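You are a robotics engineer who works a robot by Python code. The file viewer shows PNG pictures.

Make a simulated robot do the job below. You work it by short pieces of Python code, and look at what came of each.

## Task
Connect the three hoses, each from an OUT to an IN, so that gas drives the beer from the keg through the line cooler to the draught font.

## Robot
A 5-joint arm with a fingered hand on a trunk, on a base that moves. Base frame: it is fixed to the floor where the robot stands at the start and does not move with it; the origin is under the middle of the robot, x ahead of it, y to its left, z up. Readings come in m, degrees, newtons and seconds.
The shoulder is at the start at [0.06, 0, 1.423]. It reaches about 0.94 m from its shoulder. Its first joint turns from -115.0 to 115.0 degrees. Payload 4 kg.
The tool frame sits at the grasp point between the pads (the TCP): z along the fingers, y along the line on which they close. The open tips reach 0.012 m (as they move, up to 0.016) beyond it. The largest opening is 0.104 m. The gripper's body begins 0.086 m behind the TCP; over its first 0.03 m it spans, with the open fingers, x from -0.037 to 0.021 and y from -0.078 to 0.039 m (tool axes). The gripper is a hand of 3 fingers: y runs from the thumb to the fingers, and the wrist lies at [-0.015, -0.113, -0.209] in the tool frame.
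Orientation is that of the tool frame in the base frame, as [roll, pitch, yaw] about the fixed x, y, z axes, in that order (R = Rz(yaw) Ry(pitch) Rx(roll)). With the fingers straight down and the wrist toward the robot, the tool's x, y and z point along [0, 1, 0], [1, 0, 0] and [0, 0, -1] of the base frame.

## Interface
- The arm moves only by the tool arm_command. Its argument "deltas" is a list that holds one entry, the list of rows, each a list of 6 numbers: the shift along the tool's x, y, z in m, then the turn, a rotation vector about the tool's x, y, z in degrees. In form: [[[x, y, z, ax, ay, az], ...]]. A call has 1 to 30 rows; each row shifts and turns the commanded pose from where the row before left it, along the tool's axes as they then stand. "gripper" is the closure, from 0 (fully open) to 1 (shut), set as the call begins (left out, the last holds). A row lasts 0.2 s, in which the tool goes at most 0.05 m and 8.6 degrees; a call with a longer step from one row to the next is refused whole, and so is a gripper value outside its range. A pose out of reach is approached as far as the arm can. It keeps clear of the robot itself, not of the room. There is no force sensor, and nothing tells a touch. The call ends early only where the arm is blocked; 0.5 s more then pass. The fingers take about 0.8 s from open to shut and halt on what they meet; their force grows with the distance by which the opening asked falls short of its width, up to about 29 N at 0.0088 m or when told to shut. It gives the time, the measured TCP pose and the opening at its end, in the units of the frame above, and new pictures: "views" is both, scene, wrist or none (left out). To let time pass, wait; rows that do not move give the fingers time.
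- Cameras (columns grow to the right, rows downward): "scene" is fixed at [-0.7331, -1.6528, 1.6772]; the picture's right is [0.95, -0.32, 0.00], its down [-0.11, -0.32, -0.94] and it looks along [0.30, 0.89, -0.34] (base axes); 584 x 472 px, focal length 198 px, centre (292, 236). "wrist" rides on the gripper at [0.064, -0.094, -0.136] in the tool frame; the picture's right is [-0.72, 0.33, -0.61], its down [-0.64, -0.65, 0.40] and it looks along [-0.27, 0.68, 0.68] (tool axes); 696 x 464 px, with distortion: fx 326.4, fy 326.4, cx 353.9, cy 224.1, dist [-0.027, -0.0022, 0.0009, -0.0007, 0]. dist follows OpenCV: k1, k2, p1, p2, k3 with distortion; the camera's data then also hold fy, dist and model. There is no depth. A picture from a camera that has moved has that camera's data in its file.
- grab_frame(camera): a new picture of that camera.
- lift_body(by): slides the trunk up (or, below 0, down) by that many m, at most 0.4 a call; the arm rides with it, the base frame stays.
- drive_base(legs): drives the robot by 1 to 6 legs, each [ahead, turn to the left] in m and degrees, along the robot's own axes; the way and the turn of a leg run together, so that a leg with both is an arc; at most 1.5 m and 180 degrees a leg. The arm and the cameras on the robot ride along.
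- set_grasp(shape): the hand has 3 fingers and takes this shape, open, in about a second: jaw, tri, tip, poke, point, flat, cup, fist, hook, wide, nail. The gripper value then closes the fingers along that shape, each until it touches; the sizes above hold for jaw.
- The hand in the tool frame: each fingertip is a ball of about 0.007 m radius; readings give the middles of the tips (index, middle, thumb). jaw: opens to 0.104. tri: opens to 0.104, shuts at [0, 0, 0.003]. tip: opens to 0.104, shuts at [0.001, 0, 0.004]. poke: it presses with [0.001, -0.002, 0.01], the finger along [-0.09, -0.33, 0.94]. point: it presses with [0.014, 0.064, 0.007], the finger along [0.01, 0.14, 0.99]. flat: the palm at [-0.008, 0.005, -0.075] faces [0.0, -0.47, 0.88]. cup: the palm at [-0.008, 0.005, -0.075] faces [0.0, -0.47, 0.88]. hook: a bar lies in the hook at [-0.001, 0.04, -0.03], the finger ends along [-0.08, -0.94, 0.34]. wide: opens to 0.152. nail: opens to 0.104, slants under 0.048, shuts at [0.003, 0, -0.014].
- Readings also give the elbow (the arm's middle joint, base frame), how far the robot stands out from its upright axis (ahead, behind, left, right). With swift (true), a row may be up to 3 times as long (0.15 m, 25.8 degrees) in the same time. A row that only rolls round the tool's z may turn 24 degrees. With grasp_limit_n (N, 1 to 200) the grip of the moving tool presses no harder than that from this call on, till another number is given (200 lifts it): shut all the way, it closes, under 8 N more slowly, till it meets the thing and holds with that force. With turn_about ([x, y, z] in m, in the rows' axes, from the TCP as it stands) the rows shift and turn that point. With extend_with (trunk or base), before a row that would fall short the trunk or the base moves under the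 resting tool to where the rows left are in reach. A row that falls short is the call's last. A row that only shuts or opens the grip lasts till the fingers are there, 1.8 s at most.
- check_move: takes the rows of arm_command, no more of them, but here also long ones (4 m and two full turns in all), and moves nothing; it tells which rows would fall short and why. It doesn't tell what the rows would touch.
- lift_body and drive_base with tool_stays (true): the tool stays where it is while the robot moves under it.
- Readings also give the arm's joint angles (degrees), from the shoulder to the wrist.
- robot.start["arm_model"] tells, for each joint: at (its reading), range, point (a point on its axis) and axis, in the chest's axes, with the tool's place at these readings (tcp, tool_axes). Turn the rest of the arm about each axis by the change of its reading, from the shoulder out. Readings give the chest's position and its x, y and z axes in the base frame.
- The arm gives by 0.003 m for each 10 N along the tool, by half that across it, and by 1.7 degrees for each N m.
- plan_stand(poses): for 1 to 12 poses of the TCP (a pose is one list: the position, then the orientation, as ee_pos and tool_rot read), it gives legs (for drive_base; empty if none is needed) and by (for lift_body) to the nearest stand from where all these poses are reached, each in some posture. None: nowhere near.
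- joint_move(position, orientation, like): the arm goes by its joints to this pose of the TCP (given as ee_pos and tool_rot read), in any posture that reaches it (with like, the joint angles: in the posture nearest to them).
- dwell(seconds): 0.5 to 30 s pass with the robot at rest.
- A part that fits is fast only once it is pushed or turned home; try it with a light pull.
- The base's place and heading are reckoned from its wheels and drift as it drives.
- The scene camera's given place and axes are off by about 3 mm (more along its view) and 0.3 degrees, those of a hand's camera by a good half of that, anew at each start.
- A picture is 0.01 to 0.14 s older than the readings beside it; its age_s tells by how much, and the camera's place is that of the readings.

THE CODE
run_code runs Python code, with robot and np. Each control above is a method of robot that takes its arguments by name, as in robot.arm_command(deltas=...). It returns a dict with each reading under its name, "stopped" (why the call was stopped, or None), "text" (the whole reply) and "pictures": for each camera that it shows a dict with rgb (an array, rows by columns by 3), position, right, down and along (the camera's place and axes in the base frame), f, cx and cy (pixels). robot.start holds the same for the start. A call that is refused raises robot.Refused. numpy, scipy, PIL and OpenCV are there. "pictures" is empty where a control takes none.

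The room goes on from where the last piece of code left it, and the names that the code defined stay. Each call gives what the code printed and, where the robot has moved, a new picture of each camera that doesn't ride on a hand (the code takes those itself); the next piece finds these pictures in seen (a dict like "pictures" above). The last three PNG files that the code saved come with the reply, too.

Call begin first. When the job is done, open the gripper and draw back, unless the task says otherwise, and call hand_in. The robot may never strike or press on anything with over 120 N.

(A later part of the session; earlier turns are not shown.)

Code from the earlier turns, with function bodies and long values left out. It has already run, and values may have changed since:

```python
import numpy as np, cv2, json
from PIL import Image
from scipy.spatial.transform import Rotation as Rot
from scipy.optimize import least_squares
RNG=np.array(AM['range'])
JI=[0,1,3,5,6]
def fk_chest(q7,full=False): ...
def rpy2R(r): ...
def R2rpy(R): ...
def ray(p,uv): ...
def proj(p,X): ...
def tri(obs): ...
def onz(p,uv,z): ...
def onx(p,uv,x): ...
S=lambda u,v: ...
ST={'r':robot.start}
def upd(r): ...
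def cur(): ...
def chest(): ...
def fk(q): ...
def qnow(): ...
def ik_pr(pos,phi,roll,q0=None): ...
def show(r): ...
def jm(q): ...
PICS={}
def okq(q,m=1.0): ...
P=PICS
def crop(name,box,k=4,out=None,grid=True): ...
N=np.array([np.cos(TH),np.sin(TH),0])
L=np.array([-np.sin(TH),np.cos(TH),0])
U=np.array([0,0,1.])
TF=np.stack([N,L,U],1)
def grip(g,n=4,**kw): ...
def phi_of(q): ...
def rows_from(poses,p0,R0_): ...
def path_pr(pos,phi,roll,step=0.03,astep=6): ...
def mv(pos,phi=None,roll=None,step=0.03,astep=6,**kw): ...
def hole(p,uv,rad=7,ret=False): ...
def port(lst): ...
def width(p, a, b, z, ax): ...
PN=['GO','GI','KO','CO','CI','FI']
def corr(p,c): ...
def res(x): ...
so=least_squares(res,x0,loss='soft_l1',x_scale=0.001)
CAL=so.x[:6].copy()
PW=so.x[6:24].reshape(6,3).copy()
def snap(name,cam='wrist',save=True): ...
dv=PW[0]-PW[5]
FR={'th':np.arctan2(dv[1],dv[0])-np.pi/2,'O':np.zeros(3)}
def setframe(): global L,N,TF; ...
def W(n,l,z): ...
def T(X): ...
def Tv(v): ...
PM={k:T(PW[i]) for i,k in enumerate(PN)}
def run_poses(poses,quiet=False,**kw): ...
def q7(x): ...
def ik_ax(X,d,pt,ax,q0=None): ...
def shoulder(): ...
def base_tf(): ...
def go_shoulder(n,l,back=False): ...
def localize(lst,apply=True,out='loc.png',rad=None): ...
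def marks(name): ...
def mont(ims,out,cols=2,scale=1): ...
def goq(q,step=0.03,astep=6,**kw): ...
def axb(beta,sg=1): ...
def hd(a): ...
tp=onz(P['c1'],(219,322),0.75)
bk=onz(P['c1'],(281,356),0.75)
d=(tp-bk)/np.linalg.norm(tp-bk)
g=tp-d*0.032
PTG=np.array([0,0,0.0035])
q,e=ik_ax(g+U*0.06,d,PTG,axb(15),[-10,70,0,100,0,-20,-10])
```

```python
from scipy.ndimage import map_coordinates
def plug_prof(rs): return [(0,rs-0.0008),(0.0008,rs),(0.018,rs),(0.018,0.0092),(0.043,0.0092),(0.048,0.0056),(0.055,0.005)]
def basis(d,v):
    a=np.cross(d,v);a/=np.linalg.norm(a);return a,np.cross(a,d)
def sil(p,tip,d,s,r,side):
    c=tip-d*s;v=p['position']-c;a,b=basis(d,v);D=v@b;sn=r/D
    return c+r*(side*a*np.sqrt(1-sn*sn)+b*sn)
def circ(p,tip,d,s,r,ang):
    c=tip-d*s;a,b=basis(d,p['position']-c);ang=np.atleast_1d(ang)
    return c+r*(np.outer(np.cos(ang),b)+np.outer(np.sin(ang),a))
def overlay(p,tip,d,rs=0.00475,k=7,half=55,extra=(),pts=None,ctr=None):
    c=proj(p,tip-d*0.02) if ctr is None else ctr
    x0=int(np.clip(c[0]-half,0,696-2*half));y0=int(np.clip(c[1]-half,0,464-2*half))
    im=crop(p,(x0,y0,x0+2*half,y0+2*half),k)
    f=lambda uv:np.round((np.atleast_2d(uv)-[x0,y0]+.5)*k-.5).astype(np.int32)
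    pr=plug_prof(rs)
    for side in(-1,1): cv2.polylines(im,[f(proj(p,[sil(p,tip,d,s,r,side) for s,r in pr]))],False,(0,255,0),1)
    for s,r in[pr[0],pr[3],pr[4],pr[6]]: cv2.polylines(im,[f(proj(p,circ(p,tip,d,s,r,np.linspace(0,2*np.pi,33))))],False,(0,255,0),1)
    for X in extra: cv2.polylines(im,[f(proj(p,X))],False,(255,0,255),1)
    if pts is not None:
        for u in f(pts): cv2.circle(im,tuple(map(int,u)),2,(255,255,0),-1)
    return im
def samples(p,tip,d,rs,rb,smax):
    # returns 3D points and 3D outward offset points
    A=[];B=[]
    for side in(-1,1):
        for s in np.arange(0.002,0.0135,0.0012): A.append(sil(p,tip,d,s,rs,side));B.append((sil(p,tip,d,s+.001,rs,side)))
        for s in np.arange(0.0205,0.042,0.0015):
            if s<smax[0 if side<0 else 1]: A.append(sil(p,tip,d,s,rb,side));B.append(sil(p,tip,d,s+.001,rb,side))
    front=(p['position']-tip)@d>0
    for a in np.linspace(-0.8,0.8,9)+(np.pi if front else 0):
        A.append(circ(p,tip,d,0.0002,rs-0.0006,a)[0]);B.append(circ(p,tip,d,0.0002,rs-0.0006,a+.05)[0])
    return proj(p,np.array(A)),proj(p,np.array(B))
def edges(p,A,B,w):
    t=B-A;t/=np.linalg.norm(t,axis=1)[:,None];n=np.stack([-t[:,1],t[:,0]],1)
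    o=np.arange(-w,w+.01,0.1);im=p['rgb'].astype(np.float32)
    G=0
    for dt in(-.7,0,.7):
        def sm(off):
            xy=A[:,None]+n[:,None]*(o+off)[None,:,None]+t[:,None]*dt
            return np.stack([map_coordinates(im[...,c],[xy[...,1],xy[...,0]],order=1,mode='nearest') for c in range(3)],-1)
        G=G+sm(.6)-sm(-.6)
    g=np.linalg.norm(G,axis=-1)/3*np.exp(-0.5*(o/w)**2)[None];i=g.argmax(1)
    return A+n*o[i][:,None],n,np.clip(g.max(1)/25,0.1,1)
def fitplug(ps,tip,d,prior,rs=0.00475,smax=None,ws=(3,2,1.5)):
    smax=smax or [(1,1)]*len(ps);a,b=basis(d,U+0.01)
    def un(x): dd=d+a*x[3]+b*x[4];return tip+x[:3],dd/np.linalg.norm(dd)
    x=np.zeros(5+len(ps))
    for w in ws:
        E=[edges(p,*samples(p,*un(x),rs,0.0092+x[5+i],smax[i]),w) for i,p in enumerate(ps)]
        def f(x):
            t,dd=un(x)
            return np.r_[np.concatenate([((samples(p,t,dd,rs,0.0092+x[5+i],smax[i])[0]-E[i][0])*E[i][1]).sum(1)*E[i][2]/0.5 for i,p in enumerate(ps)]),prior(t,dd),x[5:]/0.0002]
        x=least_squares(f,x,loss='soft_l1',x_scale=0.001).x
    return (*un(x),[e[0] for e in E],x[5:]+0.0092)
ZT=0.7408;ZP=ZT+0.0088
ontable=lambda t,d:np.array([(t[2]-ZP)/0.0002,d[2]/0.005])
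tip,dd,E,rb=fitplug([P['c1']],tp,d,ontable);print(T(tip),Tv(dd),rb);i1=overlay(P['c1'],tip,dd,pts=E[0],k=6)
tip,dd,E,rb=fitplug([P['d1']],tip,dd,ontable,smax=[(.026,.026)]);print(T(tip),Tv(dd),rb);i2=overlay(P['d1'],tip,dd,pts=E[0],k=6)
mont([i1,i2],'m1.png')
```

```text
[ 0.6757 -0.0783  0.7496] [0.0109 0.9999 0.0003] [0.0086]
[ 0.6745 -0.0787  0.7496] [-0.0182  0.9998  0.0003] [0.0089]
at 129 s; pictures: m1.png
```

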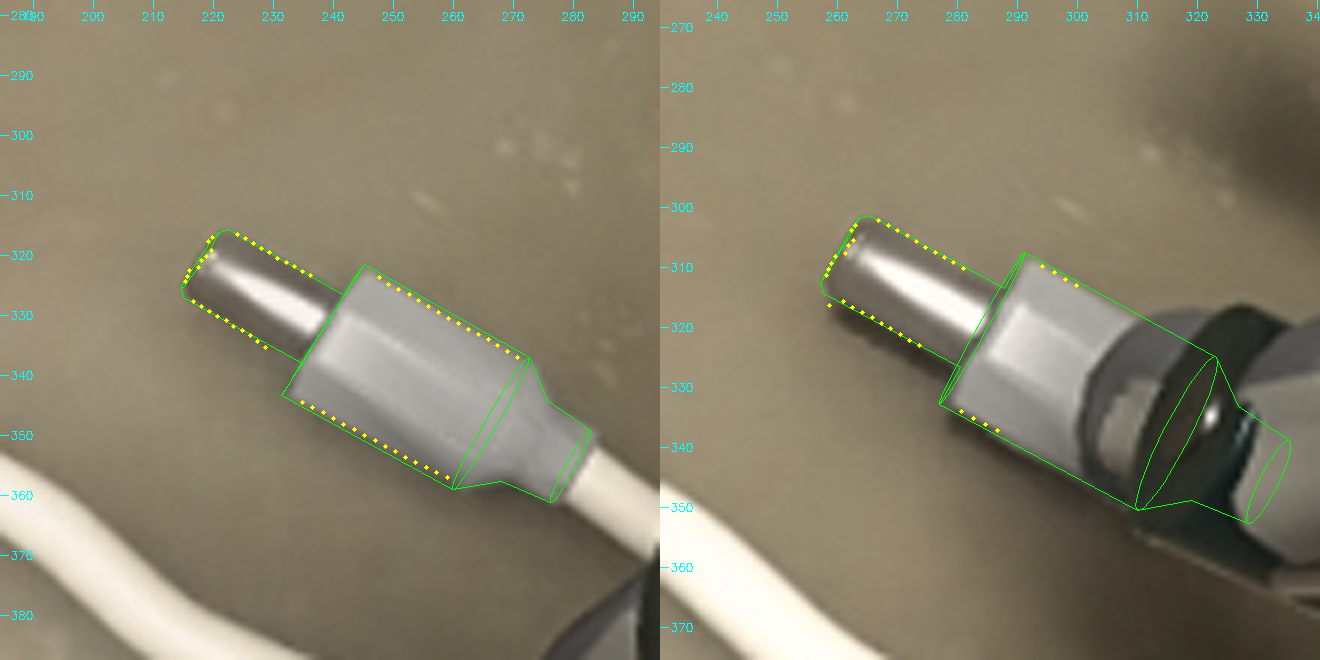

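```python
def small(v,n=1,**kw):
    p,R=cur();return upd(robot.arm_command(deltas=[[np.r_[R.T@(TF@np.array(v))/n,0,0,0].tolist()]*n],**kw))
def camshift(pa,pb,box=(262,10,372,150)):
    x0,y0,x1,y1=box
    a=cv2.cvtColor(pa['rgb'],cv2.COLOR_RGB2GRAY);b=cv2.cvtColor(pb['rgb'],cv2.COLOR_RGB2GRAY)
    pts=np.array([[[300,50]],[[320,60]],[[310,90]]],np.float32)
    q,st,er=cv2.calcOpticalFlowPyrLK(a,b,pts,None,winSize=(25,25),maxLevel=2);return (q-pts).mean(0).ravel()
p0=snap('t0',save=False);X0=cur()[0];Xl=onx(p0,(310,66),0)*0+ray(p0,(310,66))[0]+ray(p0,(310,66))[1]*0.27
tot=np.zeros(3)
for v in[(0,0,0),(0,0,0),(0.001,0,0),(0.001,0,0),(-0.002,0,0),(0,0,0.001),(0,0,0.001),(0,0,-0.002),(0,0,0)]:
    r=small(v);tot+=v;p=snap('t1',save=False)
    print(tot*1000,'read',np.round(Tv(cur()[0]-X0)*1000,1),r['tool_rot'],'fk',np.round(Tv(fk(qnow())[0]-X0)*1000,1),'img',np.round(camshift(p0,p),2),'pred cmd',np.round(proj(p0,Xl-TF@tot)-proj(p0,Xl),2),'pred read',np.round(proj(p,Xl)-proj(p0,Xl),2))
```

```text
[0. 0. 0.] read [-2.3 -0.1 -0.2] [173.6, -15.0, 134.2] fk [-1.2 -0.8  0.6] img [0.76 0.85] pred cmd [0. 0.] pred read [0.29 0.57]
[0. 0. 0.] read [-2.3 -0.2 -0.3] [173.8, -15.2, 134.1] fk [-1.2 -0.8  0.7] img [0.74 0.78] pred cmd [0. 0.] pred read [0.28 0.52]
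[1. 0. 0.] read [-1.  -0.3  0.4] [173.7, -15.0, 134.1] fk [-0.9 -1.7  0.6] img [-0.35  0.3 ] pred cmd [-0.52  0.3 ] pred read [ 0.5  -0.09]
[2. 0. 0.] read [ 0.8  0.1 -0.4] [173.8, -15.0, 134.1] fk [-0.6 -1.5 -0.2] img [-0.12  0.59] pred cmd [-1.04  0.6 ] pred read [-0.65 -0.09]
[0. 0. 0.] read [-2.3 -0.1 -0.2] [173.8, -15.0, 134.1] fk [-2.1 -1.1  0.4] img [0.21 0.94] pred cmd [0. 0.] pred read [-1.45  0.78]
[0. 0. 1.] read [-2.2 -0.  -0.1] [173.7, -15.0, 134.1] fk [-2.1 -1.1  0.4] img [0.14 1.06] pred cmd [-0.47  1.24] pred read [-1.53  0.83]
[0. 0. 2.] read [-1.7  0.7  1.9] [173.8, -15.0, 134.1] fk [-1.1 -0.9  3. ] img [-0.55  2.79] pred cmd [-0.94  2.48] pred read [-2.54  2.64]
[0. 0. 0.] read [-1.9 -0.6  0.8] [173.8, -15.0, 134.1] fk [-1.3 -0.8  1.2] img [0.69 1.67] pred cmd [0. 0.] pred read [-0.58  2.18]
[0. 0. 0.] read [-2.  -0.6  0.8] [173.8, -15.0, 134.1] fk [-1.3 -0.8  1.3] img [0.64 1.58] pred cmd [0. 0.] pred read [-0.64  2.04]
at 133 s; pictures: scene
```

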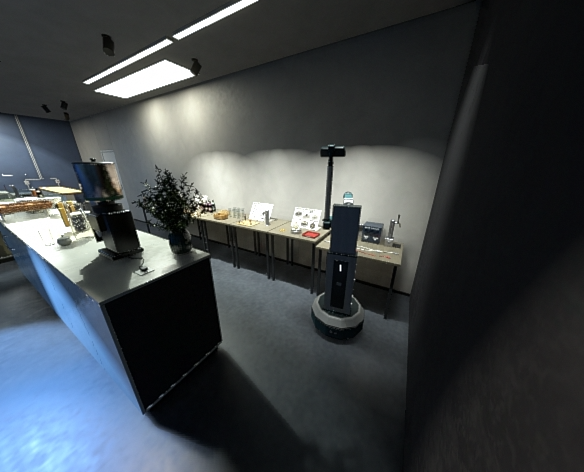

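```python
from scipy.optimize import brentq
def best_beta(g,d,sg=1,rho=1.0,q0=None):
    f=lambda b:np.degrees(np.arcsin(fk(ik_ax(g,d,PTG,axb(b,sg),q0)[0])[1][2,1]))-rho
    return brentq(f,-10,40)
tipW=W(0.675,-0.0785,ZT+0.0085);dW=hd(90)
g=tipW-dW*0.0315+U*0.0012
BETA=best_beta(g,dW);print(BETA)
q,e=ik_ax(g+U*0.018,dW,PTG,axb(BETA));goq(q,step=0.015,gripper=0.67)
p=snap('d2')
tip,dd,E,rb=fitplug([p],tipW,dW,ontable,smax=[(.024,.024)]);print(T(tip),Tv(dd),rb,ST['r']['fingertips'])
def tipsW(): pp,R=cur();return np.array([pp+R@np.array(f) for f in ST['r']['fingertips']])
print(T(tipsW()))
Image.fromarray(overlay(p,tip,dd,pts=E[0],k=6,half=75)).save('m1.png')
```

```text
13.502373552764057
at [ 0.6747 -0.1098  0.7725] err mm [-0.3  1.1  0.6] deg [ 0.1  -0.07 -0.27] q [-6.8, 78.1, 0.0, 104.3, 0.0, -42.4, 21.5] op 0.0334 cz 1.292
[ 0.6752 -0.0786  0.7496] [-0.0217  0.9998  0.    ] [0.0089] [[0.0089, 0.0243, 0.0041], [-0.0092, 0.0253, 0.0048], [0.0008, -0.024, 0.0035]]
[[ 0.6991 -0.1003  0.7711]
 [ 0.7001 -0.1177  0.7661]
 [ 0.6508 -0.108   0.7688]]
at 134 s; pictures: scene, d2.png, m1.png
```

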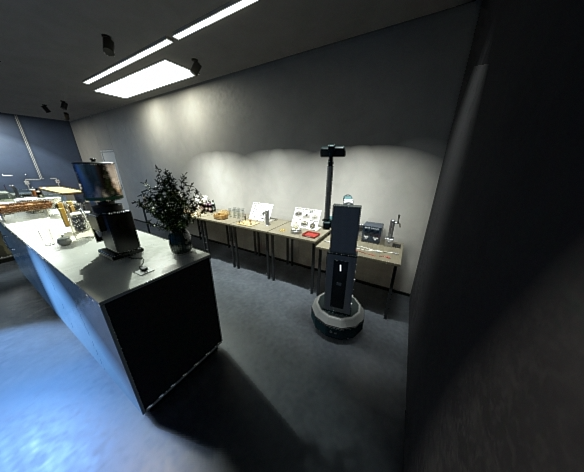

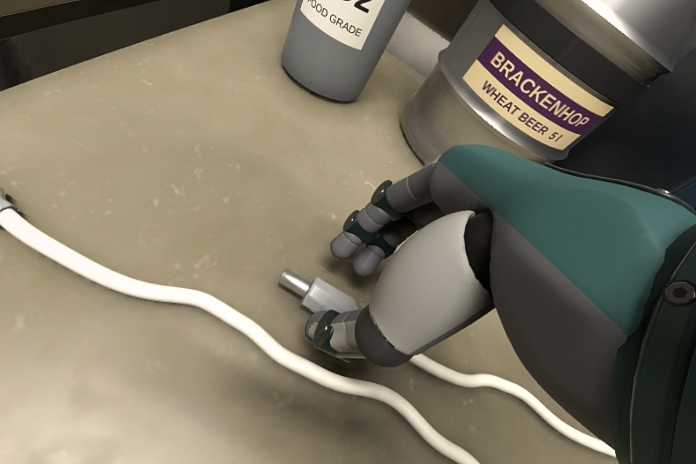

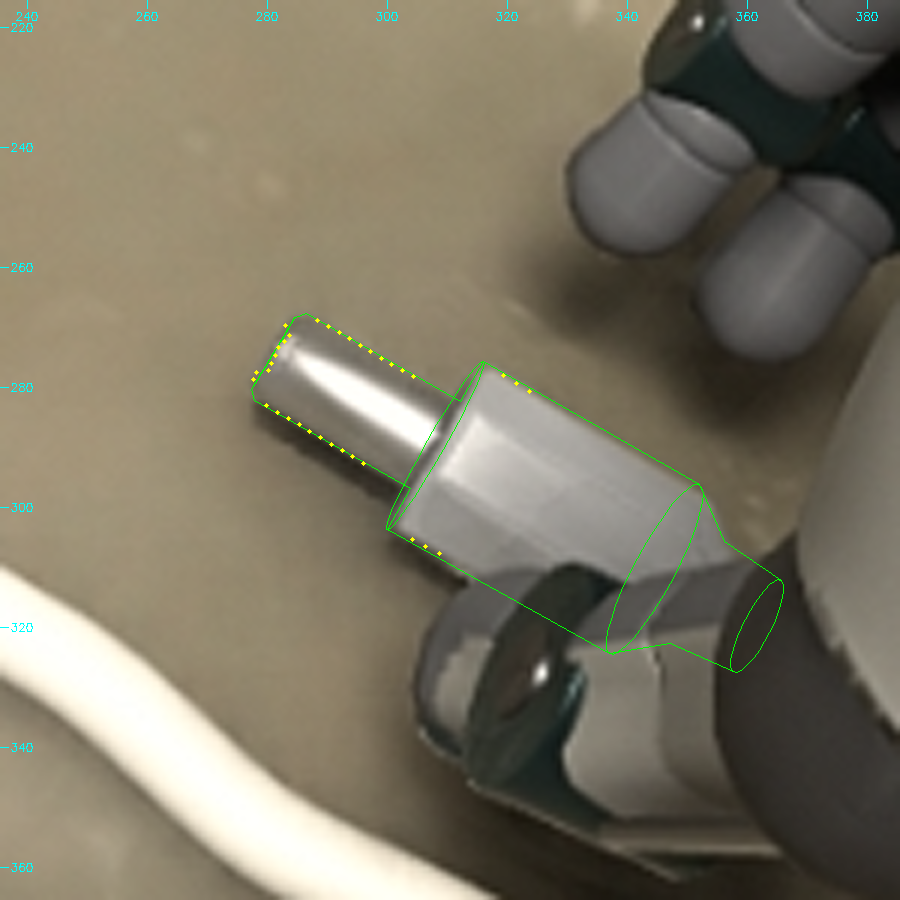

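```python
g=tipW-dW*0.032+U*0.001
q,e=ik_ax(g,dW,PTG,axb(BETA));goq(q,step=0.006)
print(T(tipsW()))
p=snap('d3',save=False)
tip,dd,E,rb=fitplug([p],tipW,dW,ontable,smax=[(.024,.024)]);print(T(tip),Tv(dd),rb)
i1=overlay(p,tip,dd,pts=E[0],k=5,half=65)
r=grip(1.0,n=6,grasp_limit_n=200);print(r['opening'],r['fingertips']);print(T(tipsW()))
p=snap('d4')
tip,dd,E,rb=fitplug([p],tip,dd,ontable,smax=[(.024,.024)]);print(T(tip),Tv(dd),rb)
print('in hand',p['tR'].T@(tip-p['tp']),p['tR'].T@dd)
mont([i1,overlay(p,tip,dd,pts=E[0],k=5,half=65)],'m1.png')
```

```text
at [ 0.6757 -0.1107  0.7531] err mm [ 0.8  0.6 -0.6] deg [-0.2  -0.12  0.09] q [-6.7, 81.2, 0.0, 101.5, 0.0, -42.8, 20.9] op 0.0332 cz 1.292
[[ 0.7    -0.1011  0.7517]
 [ 0.6999 -0.118   0.7479]
 [ 0.6518 -0.1092  0.7493]]
[ 0.675  -0.0793  0.7496] [-0.0374  0.9993  0.    ] [0.0089]
0.0115 [[0.0069, 0.0124, 0.0044], [-0.0082, 0.0129, 0.0031], [-0.0017, -0.0142, 0.0025]]
[[ 0.6863 -0.103   0.7518]
 [ 0.6868 -0.118   0.7495]
 [ 0.6597 -0.1118  0.7511]]
[ 0.6785 -0.0803  0.7496] [0.2133 0.977  0.0001] [0.0091]
in hand [0.0285 0.0046 0.0116] [0.9494 0.2134 0.2306]
at 137 s; pictures: scene, d4.png, m1.png
```

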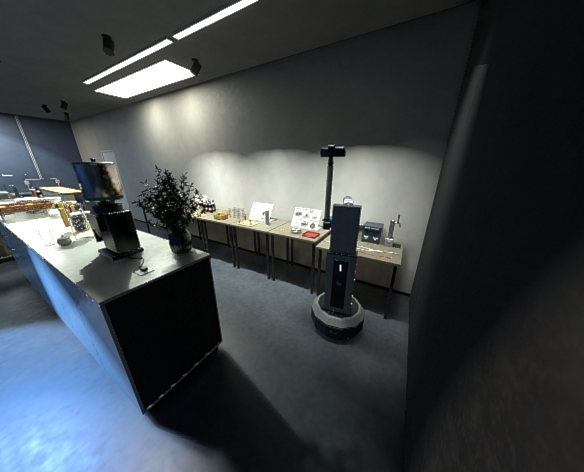

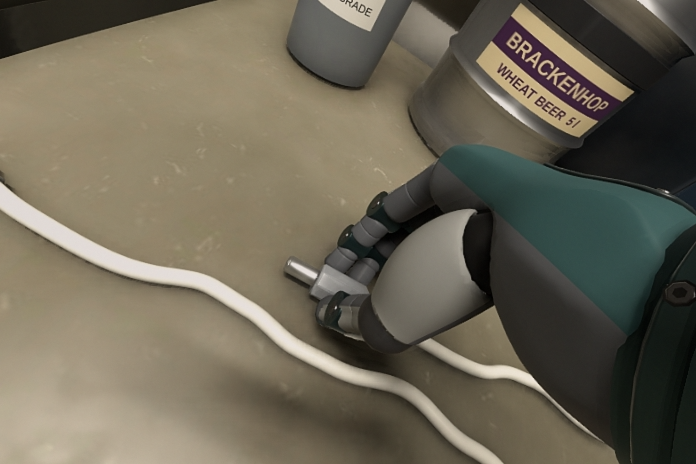

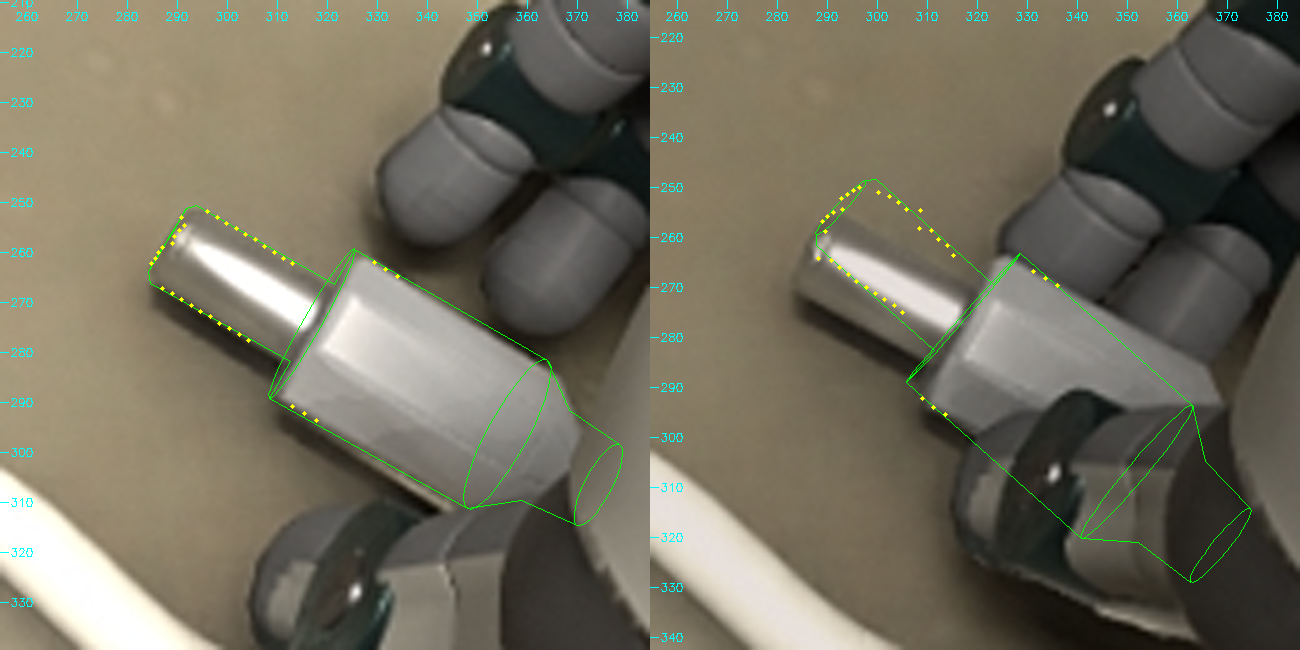

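```python
p=P['d4']
print(proj(p,sil(p,tipW,dW,0.03,0.009,-1)),proj(p,sil(p,tipW,dW,0.03,0.009,1)))
up=0 if proj(p,sil(p,tipW,dW,0.03,0.009,-1))[1]<proj(p,sil(p,tipW,dW,0.03,0.009,1))[1] else 1
SM=[.023,.023];SM[up]=0.042
tip,dd,E,rb=fitplug([p],onz(p,(287.5,264),ZP),hd(92),ontable,smax=[SM],ws=(2,1.5,1.2));print(T(tip),Tv(dd),rb)
HP=p['tR'].T@(tip-p['tp']);HD=p['tR'].T@dd;print('in hand',HP,HD)
i1=overlay(p,tip,dd,pts=E[0],k=6,half=55)
r=small((0,0,0.03),4);print(r['opening'],r['fingertips'])
p=snap('d5')
mont([i1,overlay(p,p['tp']+p['tR']@HP,p['tR']@HD,k=6,half=55)],'m1.png')
```

```text
[325.4153 300.3092] [342.5252 271.5783]
[ 0.6722 -0.0801  0.7496] [-0.0238  0.9997 -0.0003] [0.0098]
in hand [ 0.0288 -0.0017  0.0116] [ 0.9725 -0.0236  0.2316]
0.0114 [[0.0069, 0.0124, 0.0044], [-0.0082, 0.0129, 0.0031], [-0.0017, -0.0142, 0.0025]]
at 139 s; pictures: scene, d5.png, m1.png
```

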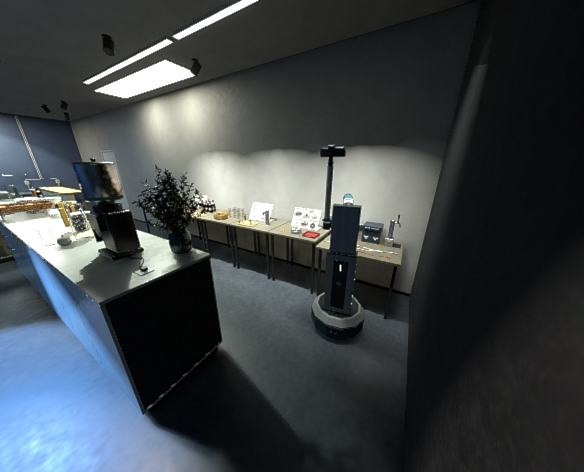

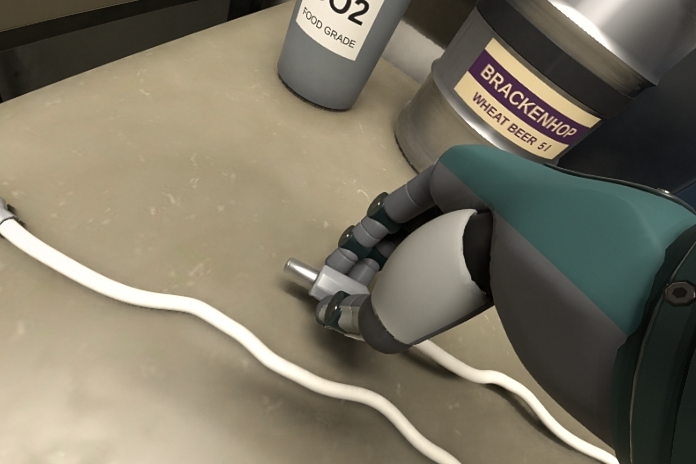

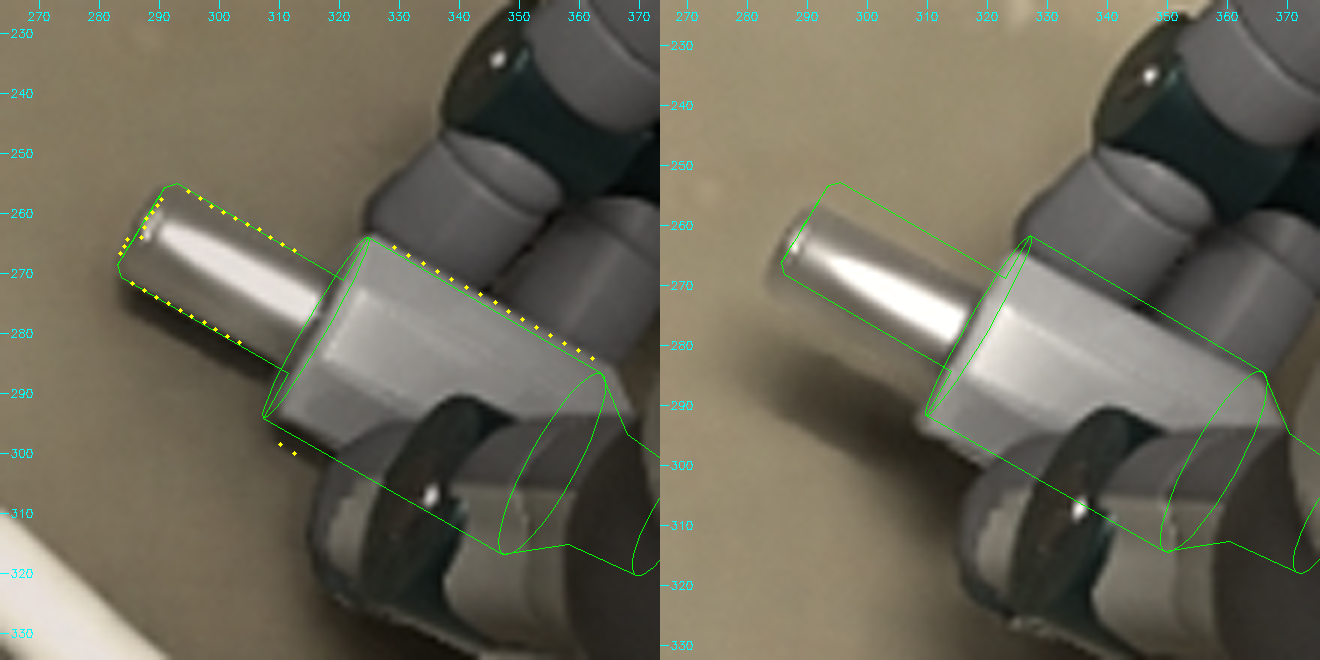

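```python
MS=[]
for n,p in P.items():
    if 'tp' in p:
        Rc=np.stack([p['right'],p['down'],p['along']],1);Rm=p['tR'].T@Rc;pm=p['tR'].T@(p['position']-p['tp']);MS.append((Rm,pm))
        print(n,pm*1000,Rot.from_matrix(Rm).as_euler('xyz',degrees=True),p['age_s'])
r=robot.grab_frame(camera='wrist');print(r.keys(),r['pictures']['wrist']['position'])
r=upd(robot.dwell(seconds=0.5));print(r['ee_pos'],r['tool_rot'],P['d5']['tp'],R2rpy(P['d5']['tR']))
r=robot.grab_frame(camera='wrist');print(r['pictures']['wrist']['position'])
```

```text
c1 [  64.7019  -96.172  -136.2704] [ 30.7162  37.6774 155.4783] 0.048
c2 [  63.8073  -96.9183 -136.2498] [ 30.6734  37.6961 155.3298] 0.027
c3 [  61.8912  -96.3659 -139.0164] [ 30.5732  37.8318 155.3106] 0.048
c4 [  63.5899  -94.506  -136.7947] [ 30.4677  37.7786 155.2554] 0.039
d1 [  62.3405  -97.6182 -138.0012] [ 30.5221  37.5745 155.2033] 0.052
t0 [  62.3405  -97.6182 -138.0012] [ 30.5221  37.5745 155.2033] 0.052
t1 [  63.2442  -95.7302 -136.6836] [ 30.9682  37.6953 155.4707] 0.032
d2 [  63.2728  -95.8769 -136.3791] [ 30.597   37.6641 155.2782] 0.052
d3 [  62.5175  -97.3296 -137.6118] [ 30.6811  37.7909 155.3035] 0.039
d4 [  62.3279  -95.6561 -136.5707] [ 30.7108  37.7806 155.3021] 0.028
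d5 [  62.6002  -97.2004 -135.8066] [ 30.6732  37.7703 155.2525] 0.051
dict_keys(['stopped', 'text', 'taken', 'pictures']) [0.4899 0.3061 0.927 ]
[0.5831, 0.3501, 0.7827] [178.9, -13.3, 133.0] [0.5831 0.3501 0.7828] [178.9 -13.3 133. ]
[0.4899 0.306  0.927 ]
at 139 s; pictures: scene
```

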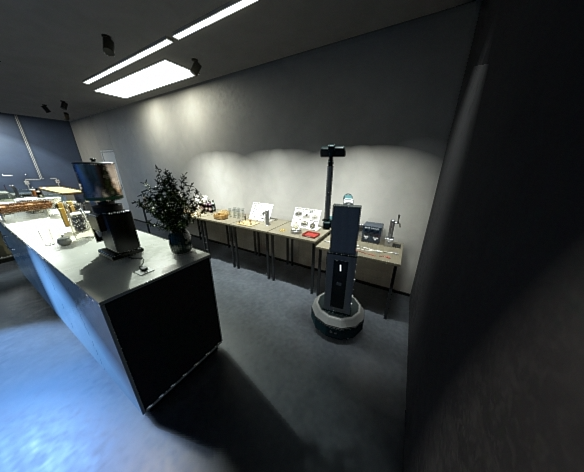

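```python
MS=[m for n,m in zip([n for n,p in P.items() if 'tp' in p],MS) if n!='t0']
RM=Rot.from_matrix([m[0] for m in MS]).mean().as_matrix();PMN=np.mean([m[1] for m in MS],0)
def fuse(p,tp,tR):
    Rc=np.stack([p['right'],p['down'],p['along']],1)
    R1=Rc@RM.T;R=Rot.from_matrix([R1,tR]).mean().as_matrix()
    pos=0.5*(p['position']-R@PMN)+0.5*tp
    q=dict(p);q['raw']=(p['position'],Rc,tp,tR);q['tp']=pos;q['tR']=R;q['position']=pos+R@PMN;q['right'],q['down'],q['along']=(R@RM).T
    return q
def snap(name,cam='wrist',save=True):
    p=robot.grab_frame(camera=cam)['pictures'][cam]
    if cam=='wrist':
        p=fuse(corr(p,CAL),*cur());ST['fz']=(p['tp'],p['tR'])
    PICS[name]=p
    if save: Image.fromarray(p['rgb']).save(name+'.png')
    return p
for n in('d1','d2','d3','d4','d5'): P[n]=fuse(P[n],P[n]['tp'],P[n]['tR'])
def inhand(p,t,d): return p['tR'].T@(t-p['tp']),p['tR'].T@d
def held(p): return p['tp']+p['tR']@HP,p['tR']@HD
p=P['d4']
tip,dd,E,rb=fitplug([p],onz(p,(287.5,264),ZP),hd(92),ontable,smax=[SM],ws=(2,1.5,1.2));HP,HD=inhand(p,tip,dd);print(HP,HD)
def refit(p,rs=0.00475,ws=(2.5,1.5,1.2),sm=None,sy=0.0004):
    # keeps depth along the view ray near the former estimate
    t0,d0=held(p);c0=t0-d0*0.031;v=c0-p['position'];v/=np.linalg.norm(v)
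    pr=lambda t,d:np.array([((t-d*0.031)-c0)@v/sy,(d-d0)@v/0.01])
    t,d,E,rb=fitplug([p],t0,d0,pr,rs=rs,smax=[sm or SM],ws=ws)
    return inhand(p,t,d)+(overlay(p,t,d,rs=rs,pts=E[0],k=6),)
a,b,i1=refit(P['d5']);print(a,b)
def goplug(tipT,dT,step=0.02,astep=5,q0=None,**kw):
    d=TF@np.array(dT,float) if np.ndim(dT) else hd(dT)
    q,e=ik_ax(W(*tipT),d/np.linalg.norm(d),HP,HD,q0)
    if e>3e-4: raise Exception(f'no ik {q} {e}')
    return goq(q,step,astep,**kw)
print(ik_ax(W(*PM['KO'])+N*0.02,N,HP,HD))
goplug((0.70,-0.13,0.88),75);snap('d6',save=False)
goplug((0.745,-0.21,1.02),0);snap('d7',save=False)
mont([marks('d6'),marks('d7')],'m1.png')
a,b,i2=refit(P['d7']);print(a,b)
mont([i1,i2],'m2.png')
```

```text
[ 0.0294 -0.0024  0.0115] [ 0.9726 -0.0238  0.2313]
[ 0.0296 -0.0032  0.0121] [ 0.9647 -0.0634  0.2554]
(array([  7.0862,  51.4848,   0.    ,  83.0278,   0.    ,  35.6622, 102.2403]), np.float64(2.665124565109073e-16))
at [ 0.6943 -0.163   0.8848] err mm [-0.4 -2.   1.1] deg [-0.21 -0.15  0.17] q [0.2, 57.0, 0.0, 110.0, 0.0, -10.7, 32.0] op 0.0108 cz 1.2919
at [ 0.7135 -0.2141  1.0223] err mm [-0.1 -0.  -0. ] deg [0.07 0.26 0.08] q [6.2, 37.3, 0.0, 112.9, 0.0, 20.3, 103.1] op 0.0109 cz 1.2919
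[ 0.0306 -0.0033  0.0126] [ 0.9645 -0.0651  0.2559]
at 146 s; pictures: scene, m1.png, m2.png
```

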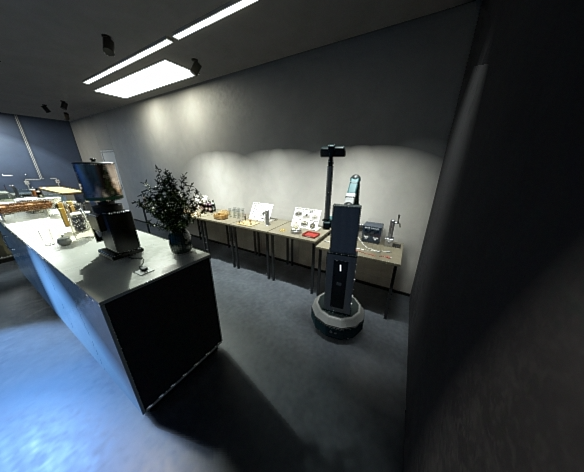

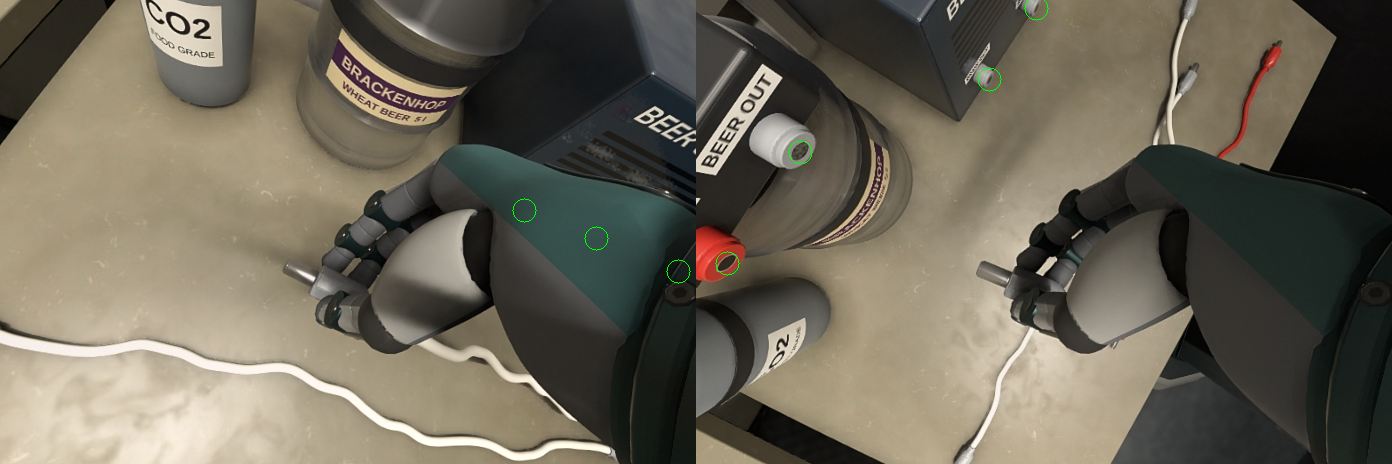

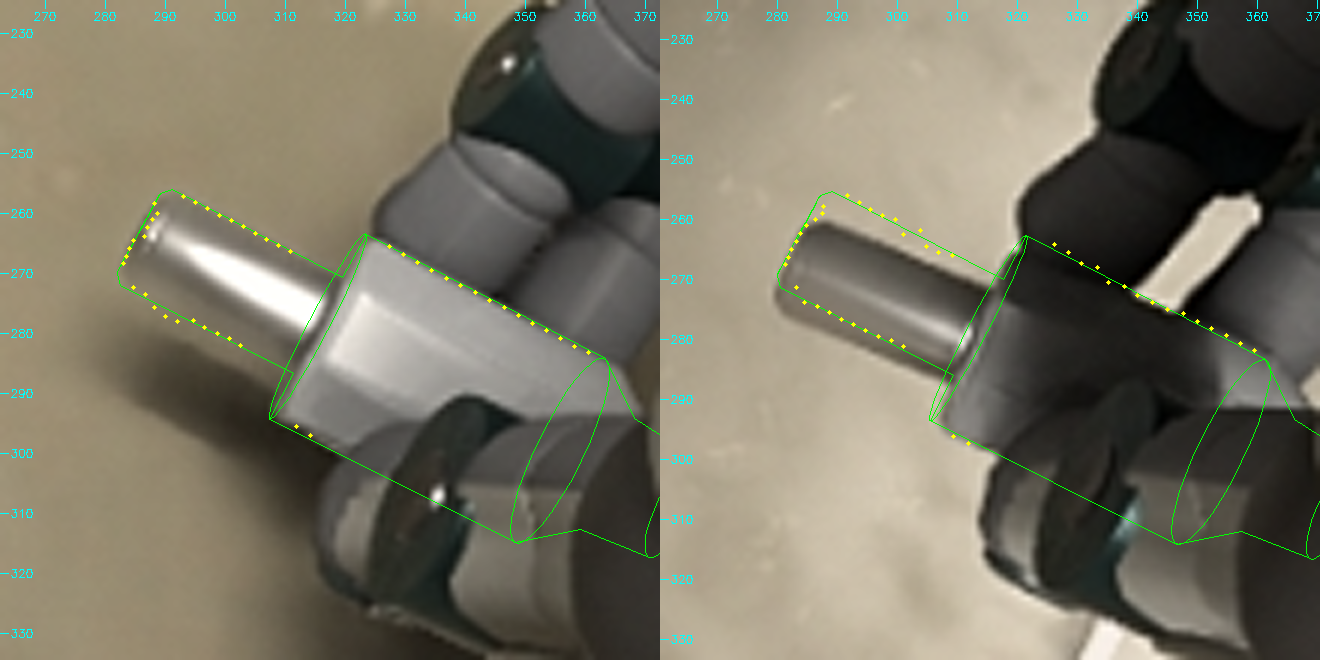

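```python
print(ST['r']['fingertips'])
goplug((0.815,-0.213,1.0216),0);p=snap('d8');print(ST['r']['fingertips'])
def gam(p,g=0.6):
    q=dict(p);q['rgb']=(255*(p['rgb']/255.)**g).astype(np.uint8);return q
crop(gam(p),(265,240,385,325),11,'m1.png')
crop(gam(P['d4']),(265,240,385,325),11,'m2.png')
```

```text
[[0.0095, 0.0107, 0.0028], [-0.0093, 0.0125, 0.0032], [0.0003, -0.0125, 0.0012]]
at [ 0.784  -0.2176  1.0219] err mm [ 0.4 -0.6 -2. ] deg [-0.05 -0.1   0.05] q [7.0, 44.8, 0.0, 97.3, 0.0, 28.0, 102.2] op 0.0001 cz 1.2919
[[0.0089, 0.0037, 0.0045], [-0.0086, 0.0057, 0.0035], [-0.001, -0.0063, 0.0027]]
at 150 s; pictures: scene, d8.png, m1.png, m2.png
```

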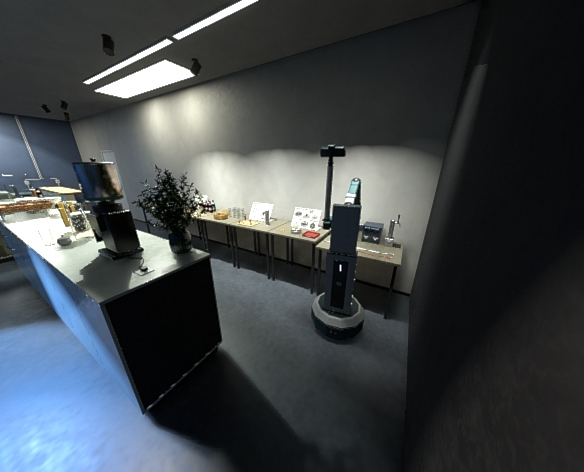

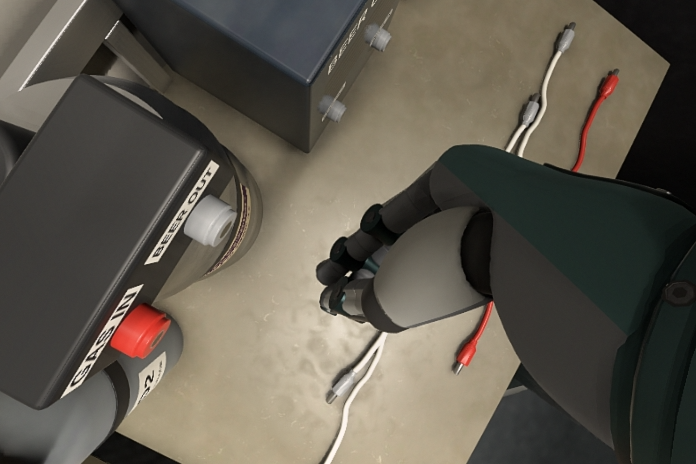

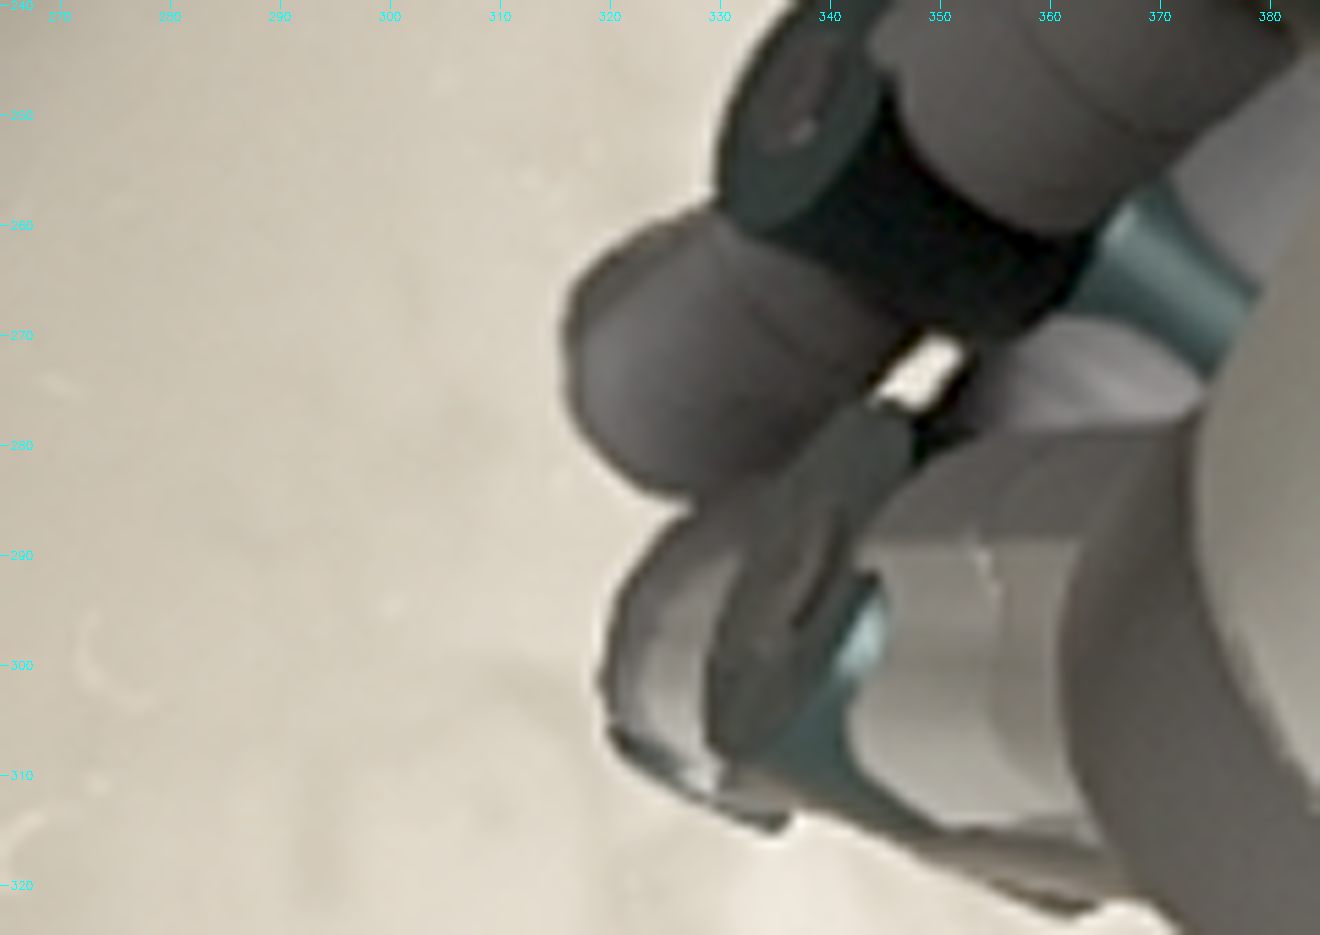

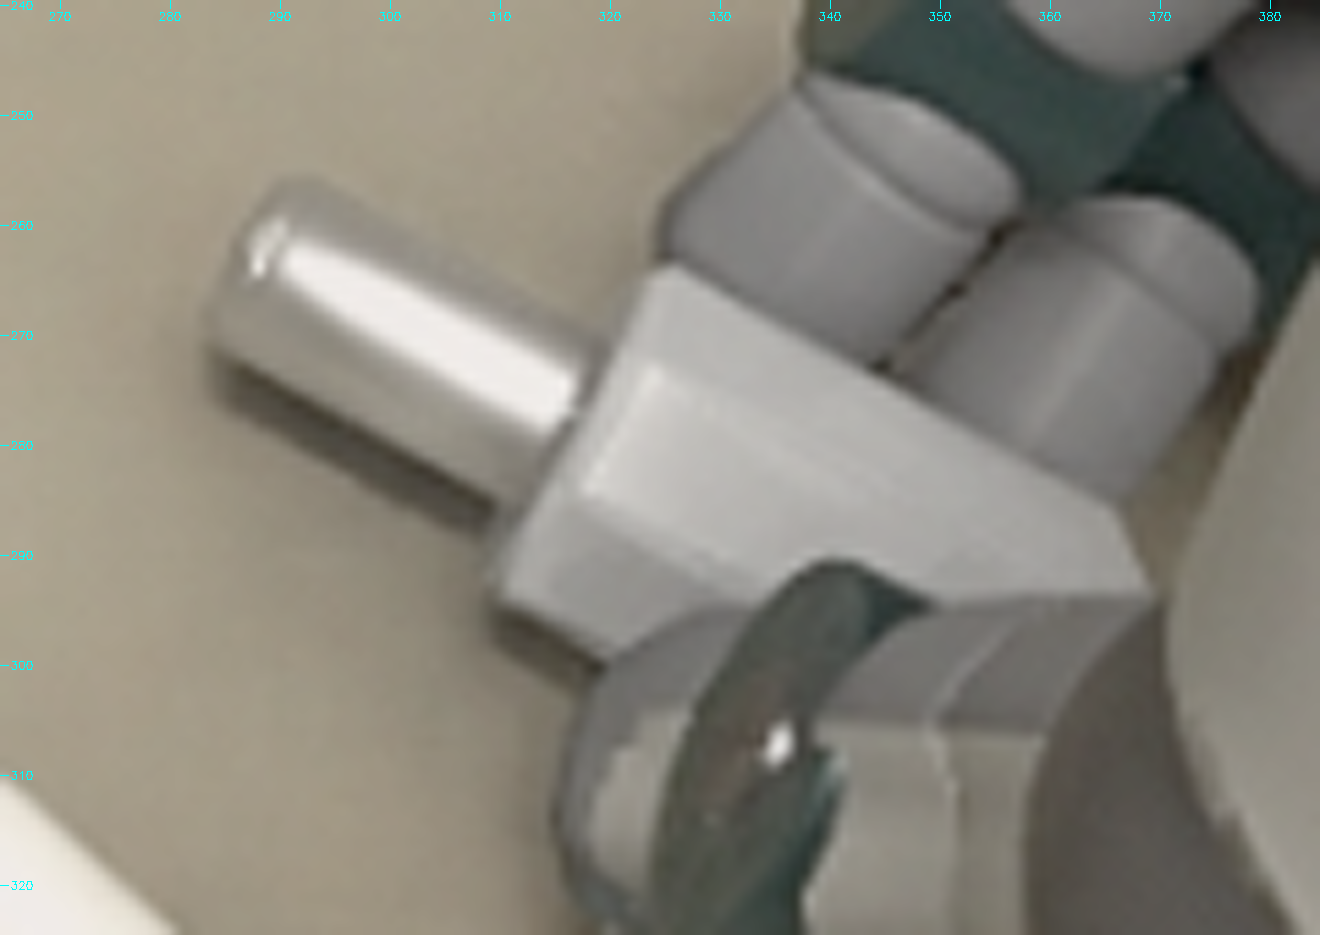

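```python
mv(W(0.66,-0.25,1.0),60,30,gripper=0,astep=7);snap('e1',save=False)
mv(W(0.62,-0.55,0.98),60,20,astep=7);snap('e2',save=False)
mont([P['e1']['rgb'],P['e2']['rgb']],'m1.png')
HM=np.zeros((464,696),np.uint8)
cv2.fillPoly(HM,[np.array([(265,425),(268,375),(345,325),(375,262),(348,215),(385,175),(445,140),(540,155),(696,195),(696,464),(600,464),(520,390),(492,315),(405,375),(350,405),(295,430)])],1)
def ortho(names,z=0.745,nr=(0.40,0.95),lr=(0.20,-0.85),res=0.00085,out='o.png'):
    n=np.arange(nr[1],nr[0],-res);l=np.arange(lr[0],lr[1],-res);LL,NN=np.meshgrid(l,n)
    X=FR['O']+np.stack([NN,LL,NN*0+z],-1).reshape(-1,3)@TF.T
    best=np.full(len(X),-1.);im=np.zeros((len(X),3),np.uint8)
    for nm in names:
        p=P[nm];v=X-p['position'];dep=v@p['along'];uv=proj(p,X)
        ok=(dep>0.5*np.linalg.norm(v,axis=1))&(uv[:,0]>0)&(uv[:,0]<695)&(uv[:,1]>0)&(uv[:,1]<463)
        uv[~ok]=0;ok&=HM[uv[:,1].astype(int),uv[:,0].astype(int)]==0
        sc_=np.where(ok,1/np.linalg.norm(v,axis=1),-1);m=sc_>best;best[m]=sc_[m]
        w=cv2.remap(p['rgb'],uv[:,0].reshape(LL.shape).astype(np.float32),uv[:,1].reshape(LL.shape).astype(np.float32),cv2.INTER_LINEAR).reshape(-1,3);im[m]=w[m]
    im=im.reshape(*LL.shape,3).copy()
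    for a in np.arange(-1,1.01,0.05):
        x=int((lr[0]-a)/res);y=int((nr[1]-a)/res)
        if 0<=x<im.shape[1]: cv2.line(im,(x,0),(x,8),(0,255,255),1);cv2.putText(im,'%.2f'%a,(x-16,20),0,.38,(0,255,255),1)
        if 0<=y<im.shape[0]: cv2.line(im,(0,y),(8,y),(0,255,255),1);cv2.putText(im,'%.2f'%a,(10,y+4),0,.38,(0,255,255),1)
    for a in np.arange(-1,1.01,0.05):
        for b in np.arange(0.4,1,0.05): cv2.circle(im,(int((lr[0]-a)/res),int((nr[1]-b)/res)),1,(0,255,255),-1)
    Image.fromarray(im).save(out)
ortho(['e1','e2'])
```

```text
at [ 0.6617 -0.2491  1.0008] err mm [1.7 0.9 0.8] deg [0.05 0.05 0.11] q [10.2, 34.9, 0.0, 130.3, 0.0, -15.2, 30.0] op 0.1035 cz 1.2919
at [ 0.6193 -0.5485  0.9781] err mm [-0.7  1.5 -1.9] deg [ 0.01 -0.04 -0.39] q [46.7, 41.6, 0.0, 120.8, 0.0, -12.4, 20.1] op 0.1035 cz 1.2919
at 156 s; pictures: scene, m1.png, o.png
```

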